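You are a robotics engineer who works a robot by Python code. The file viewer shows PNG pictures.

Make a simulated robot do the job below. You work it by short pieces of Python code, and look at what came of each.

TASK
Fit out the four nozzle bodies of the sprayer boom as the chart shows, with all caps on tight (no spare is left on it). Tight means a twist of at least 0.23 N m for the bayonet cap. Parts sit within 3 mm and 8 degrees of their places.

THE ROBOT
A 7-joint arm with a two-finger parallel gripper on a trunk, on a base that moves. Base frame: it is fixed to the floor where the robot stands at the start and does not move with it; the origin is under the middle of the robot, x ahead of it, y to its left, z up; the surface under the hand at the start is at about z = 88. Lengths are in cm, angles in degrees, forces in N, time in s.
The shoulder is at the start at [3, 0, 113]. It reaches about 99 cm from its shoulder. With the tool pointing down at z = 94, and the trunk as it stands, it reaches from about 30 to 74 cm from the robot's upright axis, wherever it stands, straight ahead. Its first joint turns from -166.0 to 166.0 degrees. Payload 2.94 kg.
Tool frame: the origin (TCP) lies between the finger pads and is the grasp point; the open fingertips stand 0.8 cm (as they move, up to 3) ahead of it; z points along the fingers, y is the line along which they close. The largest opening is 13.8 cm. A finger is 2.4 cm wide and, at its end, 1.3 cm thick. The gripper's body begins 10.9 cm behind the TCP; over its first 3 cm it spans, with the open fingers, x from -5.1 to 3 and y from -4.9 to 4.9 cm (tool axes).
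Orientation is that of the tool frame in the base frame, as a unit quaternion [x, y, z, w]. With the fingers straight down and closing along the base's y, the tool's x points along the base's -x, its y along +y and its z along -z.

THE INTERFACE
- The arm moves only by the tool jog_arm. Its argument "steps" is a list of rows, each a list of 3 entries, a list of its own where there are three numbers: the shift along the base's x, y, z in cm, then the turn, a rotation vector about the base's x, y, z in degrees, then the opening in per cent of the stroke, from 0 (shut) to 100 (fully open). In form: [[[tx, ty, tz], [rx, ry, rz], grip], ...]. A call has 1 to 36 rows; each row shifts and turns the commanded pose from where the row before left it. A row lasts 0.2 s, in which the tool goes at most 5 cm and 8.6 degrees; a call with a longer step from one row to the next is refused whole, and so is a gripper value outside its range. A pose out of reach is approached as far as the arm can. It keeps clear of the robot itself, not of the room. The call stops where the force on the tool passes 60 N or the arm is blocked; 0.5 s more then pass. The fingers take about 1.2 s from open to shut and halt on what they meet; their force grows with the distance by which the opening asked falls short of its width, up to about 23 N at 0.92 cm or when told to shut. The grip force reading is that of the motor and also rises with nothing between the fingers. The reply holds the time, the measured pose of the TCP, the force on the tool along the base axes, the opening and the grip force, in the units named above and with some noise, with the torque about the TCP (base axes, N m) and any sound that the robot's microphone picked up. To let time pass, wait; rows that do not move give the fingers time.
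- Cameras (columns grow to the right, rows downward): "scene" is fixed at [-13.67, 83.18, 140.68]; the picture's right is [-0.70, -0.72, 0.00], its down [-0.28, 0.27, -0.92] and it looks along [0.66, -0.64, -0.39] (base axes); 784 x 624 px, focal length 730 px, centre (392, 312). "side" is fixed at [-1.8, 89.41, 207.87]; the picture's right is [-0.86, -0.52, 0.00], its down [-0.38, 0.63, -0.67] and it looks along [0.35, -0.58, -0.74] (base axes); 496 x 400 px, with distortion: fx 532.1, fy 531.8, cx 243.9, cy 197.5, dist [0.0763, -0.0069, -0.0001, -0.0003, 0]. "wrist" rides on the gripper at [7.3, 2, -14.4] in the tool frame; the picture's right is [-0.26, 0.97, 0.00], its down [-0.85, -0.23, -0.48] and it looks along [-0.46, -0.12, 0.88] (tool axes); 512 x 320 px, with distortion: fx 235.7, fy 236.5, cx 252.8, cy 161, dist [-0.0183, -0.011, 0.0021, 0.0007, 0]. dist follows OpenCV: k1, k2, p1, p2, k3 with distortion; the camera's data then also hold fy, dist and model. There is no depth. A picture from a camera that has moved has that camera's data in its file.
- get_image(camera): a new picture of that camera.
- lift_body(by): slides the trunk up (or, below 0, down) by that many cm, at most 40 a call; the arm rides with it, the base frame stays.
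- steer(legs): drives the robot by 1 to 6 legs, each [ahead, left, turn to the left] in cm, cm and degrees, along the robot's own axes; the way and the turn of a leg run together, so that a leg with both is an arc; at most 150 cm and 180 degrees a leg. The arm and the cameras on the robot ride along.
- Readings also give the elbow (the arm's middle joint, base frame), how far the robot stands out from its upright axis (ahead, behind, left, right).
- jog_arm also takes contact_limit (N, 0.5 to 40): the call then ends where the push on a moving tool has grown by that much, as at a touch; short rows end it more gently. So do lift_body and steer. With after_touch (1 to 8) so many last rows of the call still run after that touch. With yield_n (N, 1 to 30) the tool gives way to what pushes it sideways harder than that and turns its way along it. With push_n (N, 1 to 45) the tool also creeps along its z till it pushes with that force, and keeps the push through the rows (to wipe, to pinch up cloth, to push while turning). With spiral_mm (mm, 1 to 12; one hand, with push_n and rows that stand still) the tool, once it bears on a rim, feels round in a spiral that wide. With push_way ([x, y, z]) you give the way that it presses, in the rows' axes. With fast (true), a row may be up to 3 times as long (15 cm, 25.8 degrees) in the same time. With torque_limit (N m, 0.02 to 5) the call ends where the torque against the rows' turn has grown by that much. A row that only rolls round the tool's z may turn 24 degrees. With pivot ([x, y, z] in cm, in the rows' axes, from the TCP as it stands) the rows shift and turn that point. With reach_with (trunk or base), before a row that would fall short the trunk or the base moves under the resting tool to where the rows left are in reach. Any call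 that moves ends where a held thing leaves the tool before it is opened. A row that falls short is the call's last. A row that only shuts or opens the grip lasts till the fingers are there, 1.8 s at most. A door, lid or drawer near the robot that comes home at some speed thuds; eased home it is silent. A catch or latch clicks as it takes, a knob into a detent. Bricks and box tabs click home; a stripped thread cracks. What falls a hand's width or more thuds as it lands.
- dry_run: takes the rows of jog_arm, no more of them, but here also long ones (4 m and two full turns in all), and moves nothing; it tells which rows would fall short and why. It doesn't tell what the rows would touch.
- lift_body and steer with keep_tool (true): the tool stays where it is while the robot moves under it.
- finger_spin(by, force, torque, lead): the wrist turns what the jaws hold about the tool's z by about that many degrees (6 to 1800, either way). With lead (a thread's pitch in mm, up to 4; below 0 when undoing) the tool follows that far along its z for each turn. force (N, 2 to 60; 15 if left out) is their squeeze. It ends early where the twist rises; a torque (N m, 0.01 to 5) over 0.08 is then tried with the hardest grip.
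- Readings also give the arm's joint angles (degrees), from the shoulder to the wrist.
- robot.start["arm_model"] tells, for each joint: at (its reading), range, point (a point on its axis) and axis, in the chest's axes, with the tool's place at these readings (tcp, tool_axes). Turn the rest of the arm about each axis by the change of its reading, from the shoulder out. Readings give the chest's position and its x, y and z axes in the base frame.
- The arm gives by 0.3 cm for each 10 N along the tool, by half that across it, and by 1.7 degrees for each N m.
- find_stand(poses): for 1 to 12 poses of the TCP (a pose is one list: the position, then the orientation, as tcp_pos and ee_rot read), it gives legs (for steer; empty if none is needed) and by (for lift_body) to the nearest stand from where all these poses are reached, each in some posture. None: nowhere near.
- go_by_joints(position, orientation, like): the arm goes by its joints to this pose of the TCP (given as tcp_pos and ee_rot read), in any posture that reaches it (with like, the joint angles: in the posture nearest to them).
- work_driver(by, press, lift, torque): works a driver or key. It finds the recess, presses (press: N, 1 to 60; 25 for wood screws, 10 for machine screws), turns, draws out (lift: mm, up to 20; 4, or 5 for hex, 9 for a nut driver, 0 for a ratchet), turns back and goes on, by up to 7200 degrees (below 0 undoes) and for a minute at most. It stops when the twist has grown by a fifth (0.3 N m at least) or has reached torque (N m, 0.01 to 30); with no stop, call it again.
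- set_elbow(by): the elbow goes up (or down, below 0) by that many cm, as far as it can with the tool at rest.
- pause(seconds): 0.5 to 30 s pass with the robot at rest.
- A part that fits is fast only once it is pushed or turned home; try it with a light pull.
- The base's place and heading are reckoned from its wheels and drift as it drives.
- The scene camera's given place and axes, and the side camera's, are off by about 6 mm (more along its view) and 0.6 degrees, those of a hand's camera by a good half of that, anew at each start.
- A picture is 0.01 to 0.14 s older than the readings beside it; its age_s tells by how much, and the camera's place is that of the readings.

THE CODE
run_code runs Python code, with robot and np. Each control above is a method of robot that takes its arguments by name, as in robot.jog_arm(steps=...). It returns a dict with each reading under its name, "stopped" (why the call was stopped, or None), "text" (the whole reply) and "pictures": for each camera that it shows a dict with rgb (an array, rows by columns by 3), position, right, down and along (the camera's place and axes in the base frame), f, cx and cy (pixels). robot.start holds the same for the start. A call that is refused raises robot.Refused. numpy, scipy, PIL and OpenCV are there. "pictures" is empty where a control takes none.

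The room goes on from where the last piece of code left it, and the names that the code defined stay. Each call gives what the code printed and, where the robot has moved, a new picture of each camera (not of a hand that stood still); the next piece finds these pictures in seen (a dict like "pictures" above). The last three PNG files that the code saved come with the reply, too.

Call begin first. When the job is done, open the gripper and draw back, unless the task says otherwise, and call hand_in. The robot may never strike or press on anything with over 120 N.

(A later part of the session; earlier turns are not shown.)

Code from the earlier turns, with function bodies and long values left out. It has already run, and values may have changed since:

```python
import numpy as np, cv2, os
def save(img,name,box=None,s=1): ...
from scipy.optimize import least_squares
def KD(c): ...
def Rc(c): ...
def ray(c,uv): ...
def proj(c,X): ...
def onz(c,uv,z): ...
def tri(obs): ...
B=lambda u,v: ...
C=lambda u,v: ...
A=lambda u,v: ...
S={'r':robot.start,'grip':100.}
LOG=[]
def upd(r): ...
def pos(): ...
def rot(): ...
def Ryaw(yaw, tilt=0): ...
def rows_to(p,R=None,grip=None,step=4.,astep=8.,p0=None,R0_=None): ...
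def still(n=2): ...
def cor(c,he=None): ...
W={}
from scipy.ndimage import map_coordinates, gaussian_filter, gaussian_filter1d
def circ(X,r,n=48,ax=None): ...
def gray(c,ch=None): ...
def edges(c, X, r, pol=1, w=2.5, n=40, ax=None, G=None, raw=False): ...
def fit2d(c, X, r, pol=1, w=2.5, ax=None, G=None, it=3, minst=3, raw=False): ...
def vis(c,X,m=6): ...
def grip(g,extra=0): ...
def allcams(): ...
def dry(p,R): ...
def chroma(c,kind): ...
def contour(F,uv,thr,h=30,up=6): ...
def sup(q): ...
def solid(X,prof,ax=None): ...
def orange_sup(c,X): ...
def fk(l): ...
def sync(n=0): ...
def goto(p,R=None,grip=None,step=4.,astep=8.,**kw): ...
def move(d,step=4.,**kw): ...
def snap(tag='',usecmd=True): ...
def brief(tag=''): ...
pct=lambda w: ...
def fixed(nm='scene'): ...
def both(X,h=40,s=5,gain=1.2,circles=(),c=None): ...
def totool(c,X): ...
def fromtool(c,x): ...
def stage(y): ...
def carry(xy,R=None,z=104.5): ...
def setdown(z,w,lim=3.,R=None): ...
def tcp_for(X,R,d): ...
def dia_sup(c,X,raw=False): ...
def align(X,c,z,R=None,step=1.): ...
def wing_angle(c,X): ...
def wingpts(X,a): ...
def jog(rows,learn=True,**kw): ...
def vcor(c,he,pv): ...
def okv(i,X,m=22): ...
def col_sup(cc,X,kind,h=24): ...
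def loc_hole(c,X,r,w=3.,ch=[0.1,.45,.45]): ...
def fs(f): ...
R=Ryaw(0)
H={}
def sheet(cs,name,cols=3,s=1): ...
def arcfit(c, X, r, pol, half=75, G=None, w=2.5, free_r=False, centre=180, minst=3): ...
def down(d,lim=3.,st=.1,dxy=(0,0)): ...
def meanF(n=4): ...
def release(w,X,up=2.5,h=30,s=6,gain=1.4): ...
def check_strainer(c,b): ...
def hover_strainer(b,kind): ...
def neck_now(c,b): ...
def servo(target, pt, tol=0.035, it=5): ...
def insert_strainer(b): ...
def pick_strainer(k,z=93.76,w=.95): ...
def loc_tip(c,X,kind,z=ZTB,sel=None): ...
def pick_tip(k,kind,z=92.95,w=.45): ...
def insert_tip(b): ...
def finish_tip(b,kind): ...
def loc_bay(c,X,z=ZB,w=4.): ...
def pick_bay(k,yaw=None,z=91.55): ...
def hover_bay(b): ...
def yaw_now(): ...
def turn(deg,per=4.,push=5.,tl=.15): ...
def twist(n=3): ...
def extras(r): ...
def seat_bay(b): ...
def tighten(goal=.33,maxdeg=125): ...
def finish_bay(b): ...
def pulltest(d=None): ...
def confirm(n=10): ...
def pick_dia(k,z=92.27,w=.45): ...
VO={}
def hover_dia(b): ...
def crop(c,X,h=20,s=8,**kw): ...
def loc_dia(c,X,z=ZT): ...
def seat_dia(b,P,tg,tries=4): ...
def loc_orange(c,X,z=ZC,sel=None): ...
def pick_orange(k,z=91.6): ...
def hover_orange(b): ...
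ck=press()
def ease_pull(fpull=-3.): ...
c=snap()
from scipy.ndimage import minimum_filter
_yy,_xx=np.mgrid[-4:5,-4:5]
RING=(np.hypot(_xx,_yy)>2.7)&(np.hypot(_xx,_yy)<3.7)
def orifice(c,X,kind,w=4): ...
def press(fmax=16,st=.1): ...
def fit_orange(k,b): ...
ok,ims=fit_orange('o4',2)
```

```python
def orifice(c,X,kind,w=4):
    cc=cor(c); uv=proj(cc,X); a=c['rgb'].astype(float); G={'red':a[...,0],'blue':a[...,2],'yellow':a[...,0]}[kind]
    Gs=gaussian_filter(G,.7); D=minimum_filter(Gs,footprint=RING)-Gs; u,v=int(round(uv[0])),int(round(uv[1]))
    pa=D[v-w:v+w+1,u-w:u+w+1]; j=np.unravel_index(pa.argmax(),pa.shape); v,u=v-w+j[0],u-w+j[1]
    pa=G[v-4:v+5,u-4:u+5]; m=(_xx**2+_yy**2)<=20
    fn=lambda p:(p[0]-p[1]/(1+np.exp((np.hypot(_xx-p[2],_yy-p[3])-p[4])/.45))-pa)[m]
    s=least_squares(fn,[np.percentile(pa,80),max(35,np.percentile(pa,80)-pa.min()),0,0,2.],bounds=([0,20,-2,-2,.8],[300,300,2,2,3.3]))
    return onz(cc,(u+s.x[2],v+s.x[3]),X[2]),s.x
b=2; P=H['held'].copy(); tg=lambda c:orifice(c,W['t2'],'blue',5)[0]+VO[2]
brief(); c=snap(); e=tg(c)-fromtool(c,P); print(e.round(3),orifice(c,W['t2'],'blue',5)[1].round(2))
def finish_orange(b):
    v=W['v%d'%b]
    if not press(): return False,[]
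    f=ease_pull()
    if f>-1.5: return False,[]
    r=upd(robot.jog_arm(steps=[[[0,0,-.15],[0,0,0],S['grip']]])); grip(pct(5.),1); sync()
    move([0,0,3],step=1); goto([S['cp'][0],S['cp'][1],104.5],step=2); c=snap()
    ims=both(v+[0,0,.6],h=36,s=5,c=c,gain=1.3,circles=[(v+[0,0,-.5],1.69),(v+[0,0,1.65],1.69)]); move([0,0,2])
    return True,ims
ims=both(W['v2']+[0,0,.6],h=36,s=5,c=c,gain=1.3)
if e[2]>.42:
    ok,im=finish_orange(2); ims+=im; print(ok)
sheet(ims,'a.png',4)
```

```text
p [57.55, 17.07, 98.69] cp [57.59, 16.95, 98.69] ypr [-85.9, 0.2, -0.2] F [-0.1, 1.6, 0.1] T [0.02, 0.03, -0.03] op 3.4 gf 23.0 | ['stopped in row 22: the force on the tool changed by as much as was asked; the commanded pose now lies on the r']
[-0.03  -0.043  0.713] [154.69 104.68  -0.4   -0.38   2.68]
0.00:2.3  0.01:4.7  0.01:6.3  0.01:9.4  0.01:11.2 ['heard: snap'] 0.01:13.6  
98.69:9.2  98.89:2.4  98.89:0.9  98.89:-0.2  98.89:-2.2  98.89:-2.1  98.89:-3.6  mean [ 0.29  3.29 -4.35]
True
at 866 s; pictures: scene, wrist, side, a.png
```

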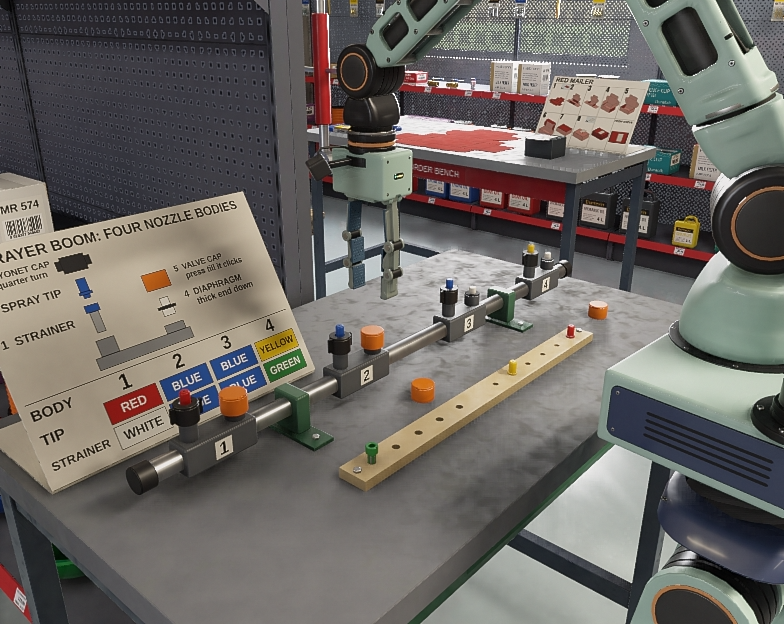

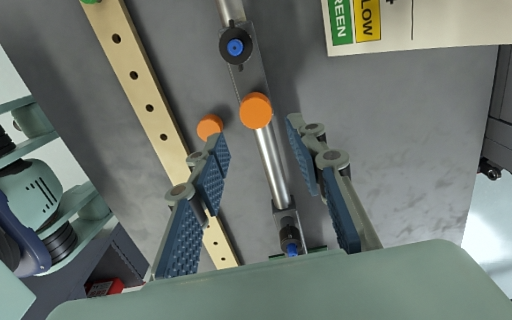

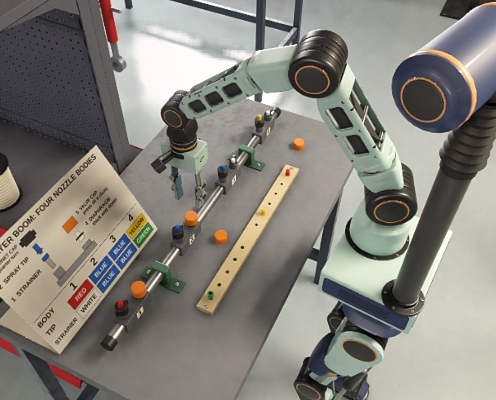

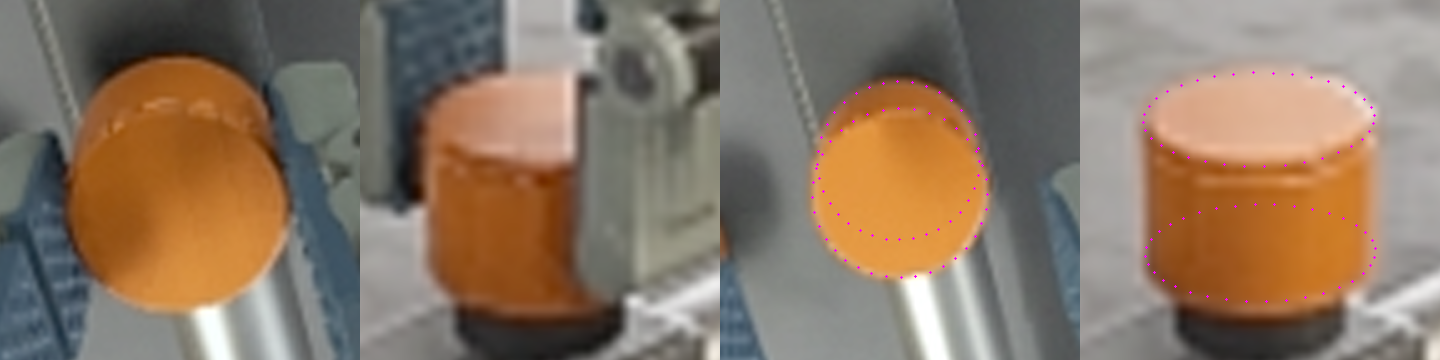

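```python
ims=[]
for k,b in [('o3',3),('o2',4)]:
    ok,im=fit_orange(k,b); ims+=im; print(b,ok)
    if not ok: break
sheet(ims,'a.png',4)
```

```text
[50.43 13.71 88.  ] 0.18576450392012367
 e [-0.037 -0.007 -0.015]
pre [ 0.037 -0.027  3.615] 0.344051668748073
closed p [50.48, 13.83, 91.66] cp [50.48, 13.73, 91.61] ypr [0.1, 0.0, -0.1] F [-0.6, -0.4, 0.0] T [0.01, 0.0, 0.02] op 3.41 gf 22.7 | ['mean force: [0.11, -0.19, 0.0]']
held [0.061 0.008 3.615] 0.3288572191293797
valve by orifice [59.497 -7.894 95.83 ] flange-valve [-0.023  0.055  0.2  ] r=1.232 rms=0.26 n=31
 e [ 0.063 -0.006 -0.713] e [ 0.065 -0.007 -0.704] e [-0.003  0.054 -0.715] e [-0.005  0.057 -0.713] e [-0.082 -0.005 -0.708]
depth [-0.055 -0.072  0.597]
0.00:2.3  0.01:4.2  0.01:6.9  0.02:9.1  0.01:12.2 ['heard: snap'] 0.01:13.1  
98.83:8.9  98.88:3.3  98.88:3.5  98.88:-0.8  98.88:-2.4  98.88:-4.0  mean [-2.41  1.83 -4.51]
3 True
[ 49.08 -32.09  88.  ] 0.24265270349850357
 e [ 0.018  0.057 -0.037]
pre [-0.018  0.038  3.637] 0.3109407490869142
closed p [49.04, -31.99, 91.65] cp [49.06, -32.08, 91.61] ypr [-0.1, -0.2, -0.2] F [-0.4, 0.5, 0.1] T [0.01, 0.02, 0.02] op 3.39 gf 22.8 | ['mean force: [0.05, -0.06, -0.07]']
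held [-2.100e-02 -2.000e-03  3.637e+00] 0.1844815664941803
valve by orifice [ 61.476 -32.871  95.83 ] flange-valve [0.052 0.073 0.2  ] r=1.238 rms=0.21 n=29
 e [-0.058  0.029 -0.755] e [-0.053  0.026 -0.742] e [ 0.029 -0.026 -0.688]
depth [ 0.026 -0.061  0.675]
0.00:1.0  0.01:4.1  0.01:6.2  0.01:7.9  0.02:8.5  0.01:10.2 ['heard: snap'] 0.01:12.5  
98.78:9.7  98.82:6.7  98.82:4.4  98.82:3.6  98.82:2.5  98.82:-0.2  98.82:-2.1  98.83:-4.9  mean [-1.39  0.79 -5.6 ]
4 True
at 936 s; pictures: scene, wrist, side, a.png
```

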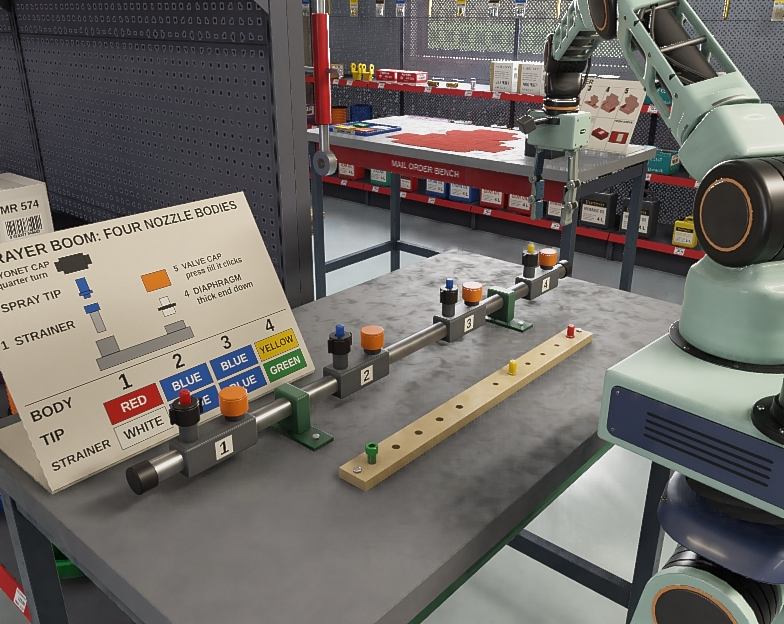

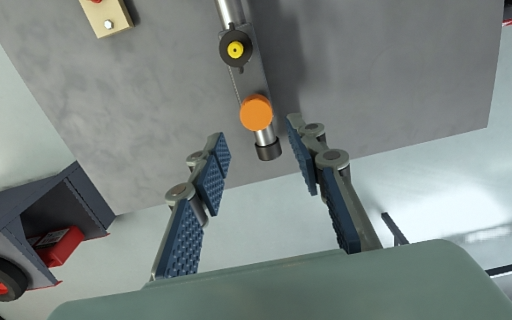

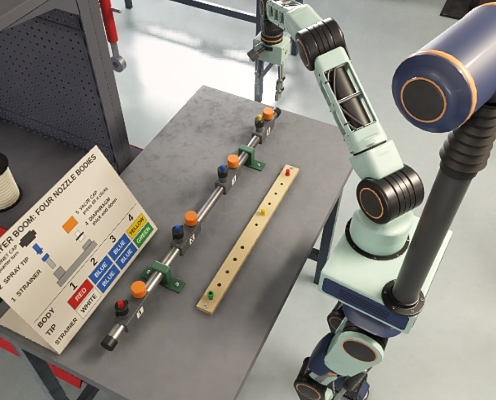

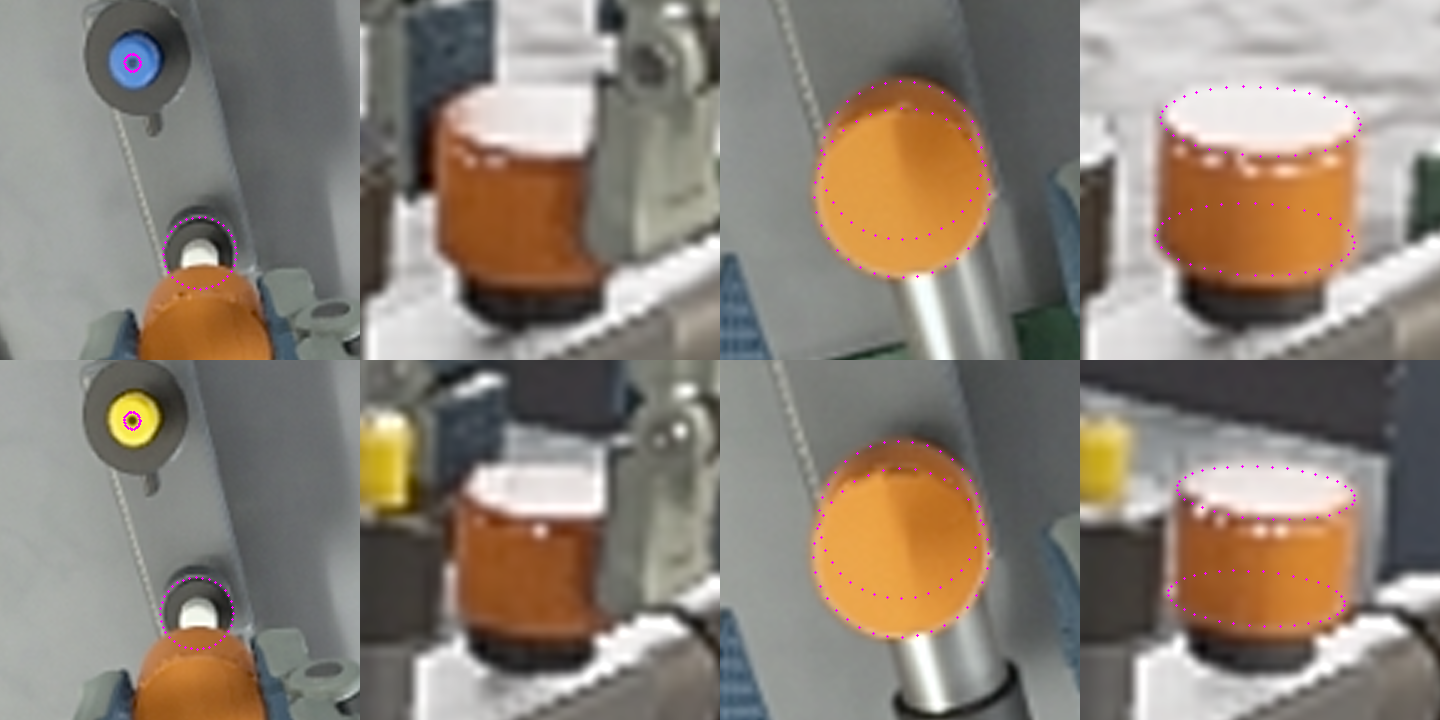

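```python
goto([S['cp'][0],S['cp'][1],109]); ims=[]
for b in [4,3,2,1]:
    m=(W['n%d'%b]+W['v%d'%b])/2
    goto([m[0]-4,m[1],107],R,100); c=snap(); ims.append(crop(c,m+[0,0,.5],h=66,s=3,gain=1.5))
goto([46,20,112],R); goto([44,0,120],R,100); r=upd(robot.pause(seconds=2)); brief()
f=fixed()
sheet(ims[::-1]+[crop(f,(W['n%d'%b]+W['v%d'%b])/2,h=50,s=4,raw=True,gain=1.3) for b in [1,2,3,4]],'a.png',4)
save(f['rgb'],'b.png',(110,220,640,520),2.8)
print([ (l['time_s'],x) for l in LOG for x in l['text'].split('\n') if x.startswith('heard')])
print(max(np.linalg.norm(l['contact_force']) for l in LOG))
```

```text
p [43.97, -0.01, 120.03] cp [43.99, -0.0, 120.0] ypr [-0.1, 0.0, 0.2] F [0.2, 0.1, 0.2] T [0.01, 0.02, 0.02] op 13.8 gf 0.0 | ['mean force: [0.21, -0.06, -0.13]']
[(807.3, 'heard: snap'), (856.0, 'heard: snap'), (891.4, 'heard: snap'), (925.9, 'heard: snap')]
20.524375751773793
at 952 s; pictures: scene, wrist, side, a.png, b.png
```

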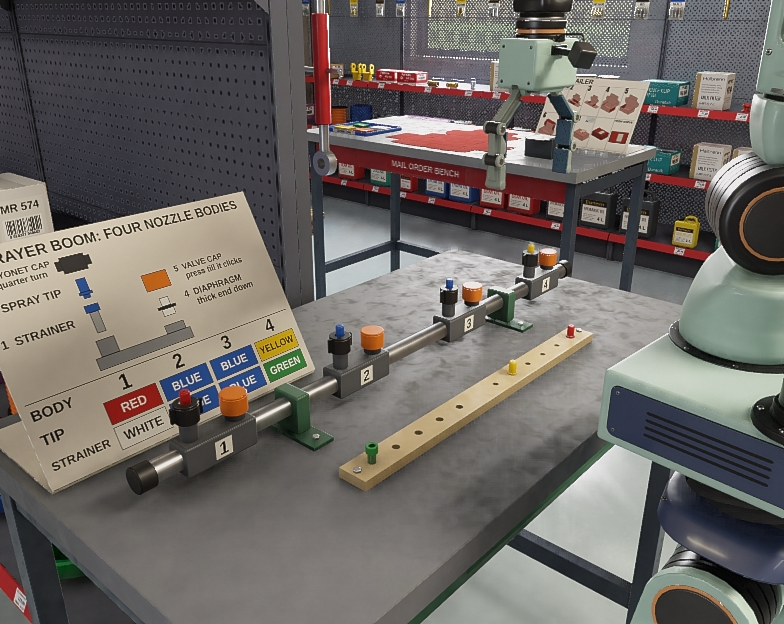

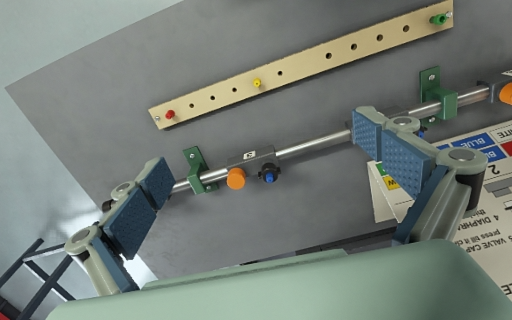

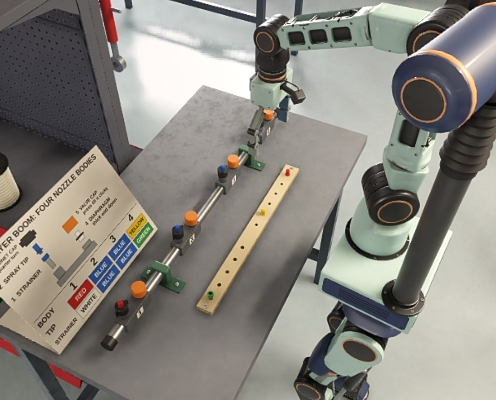

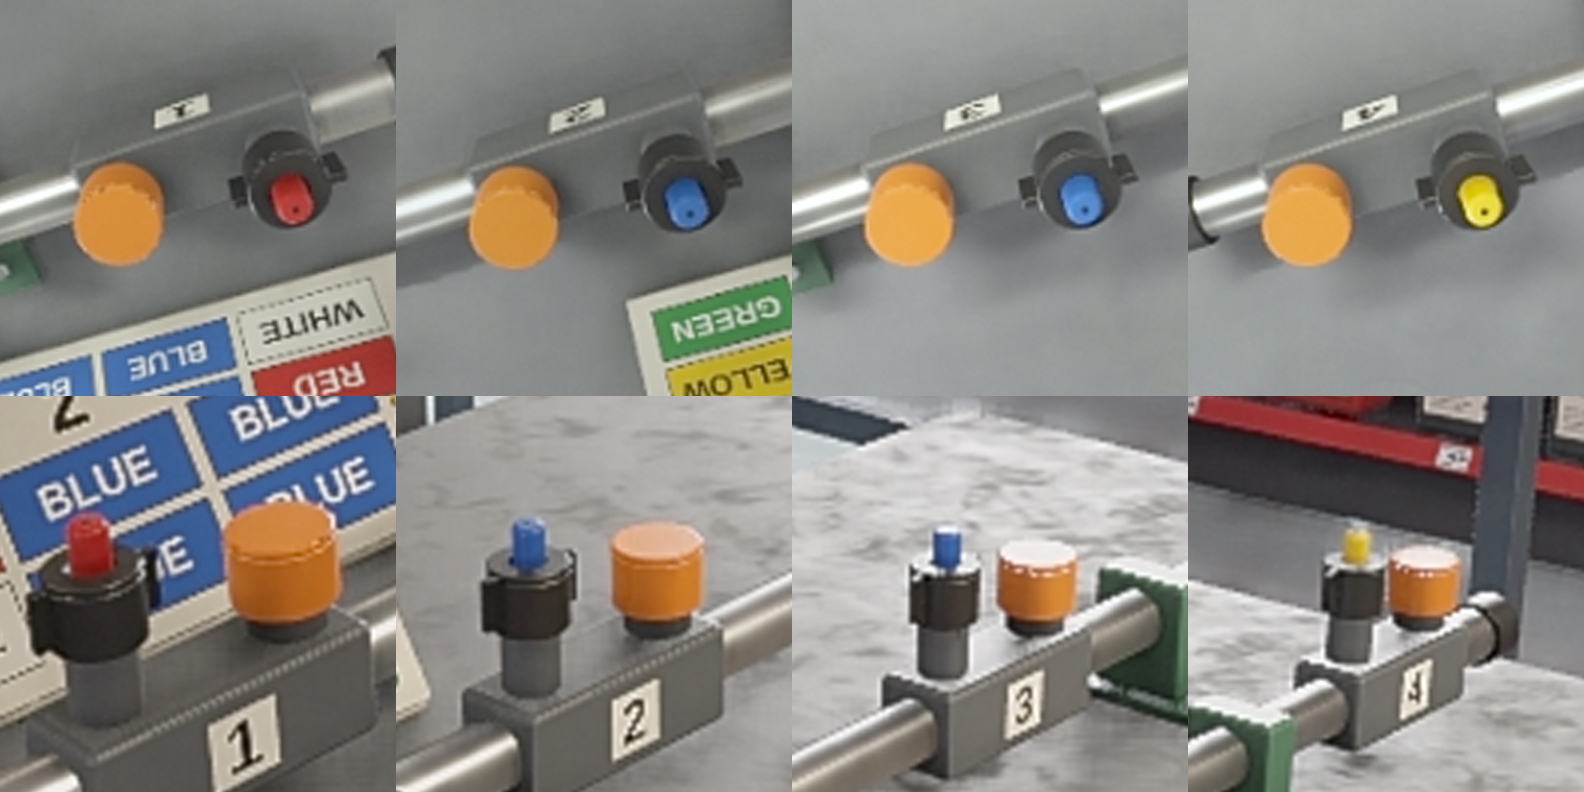

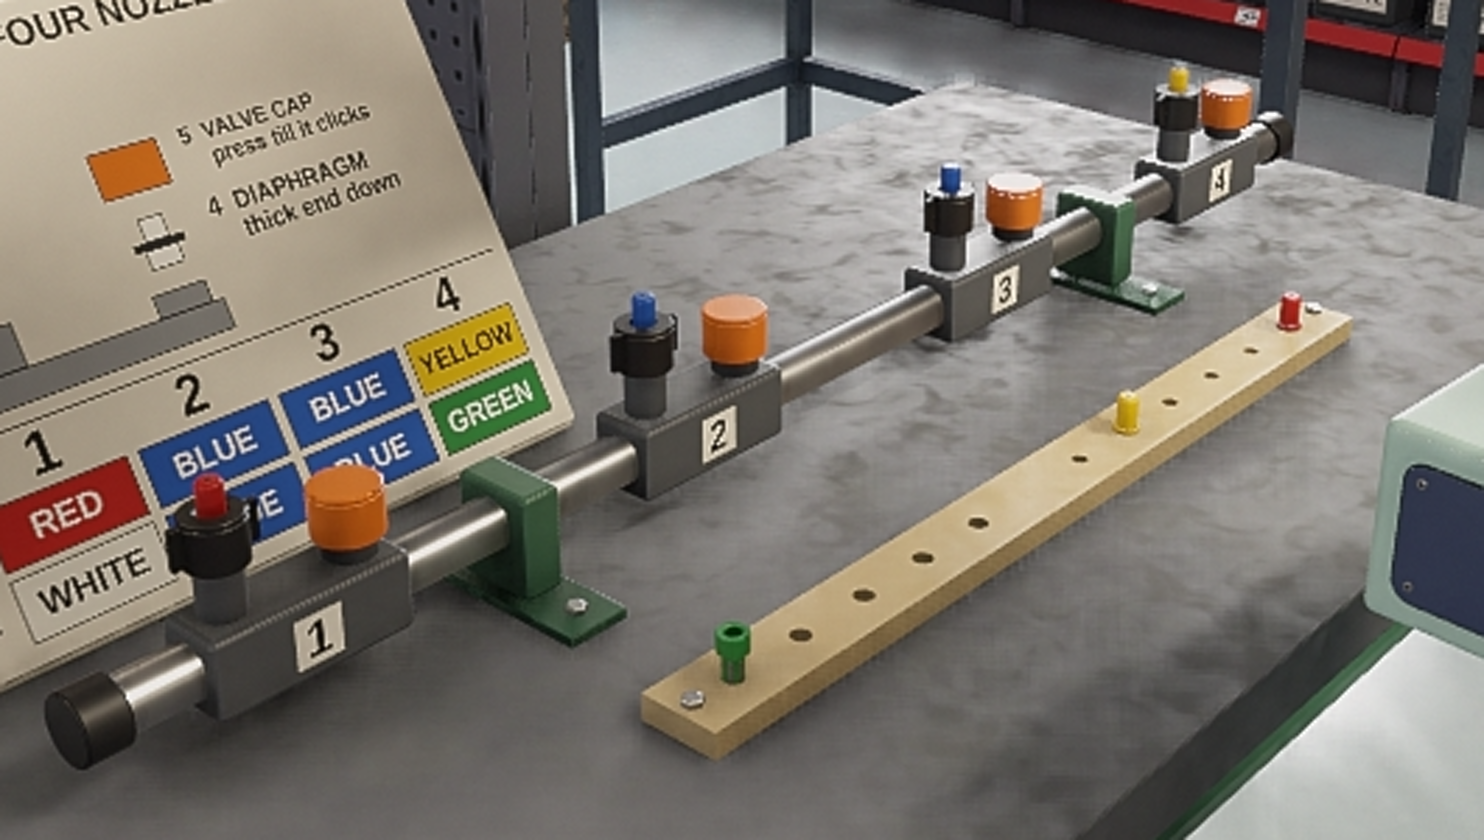

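Request:
hand_in()

```text
Handed in.
```

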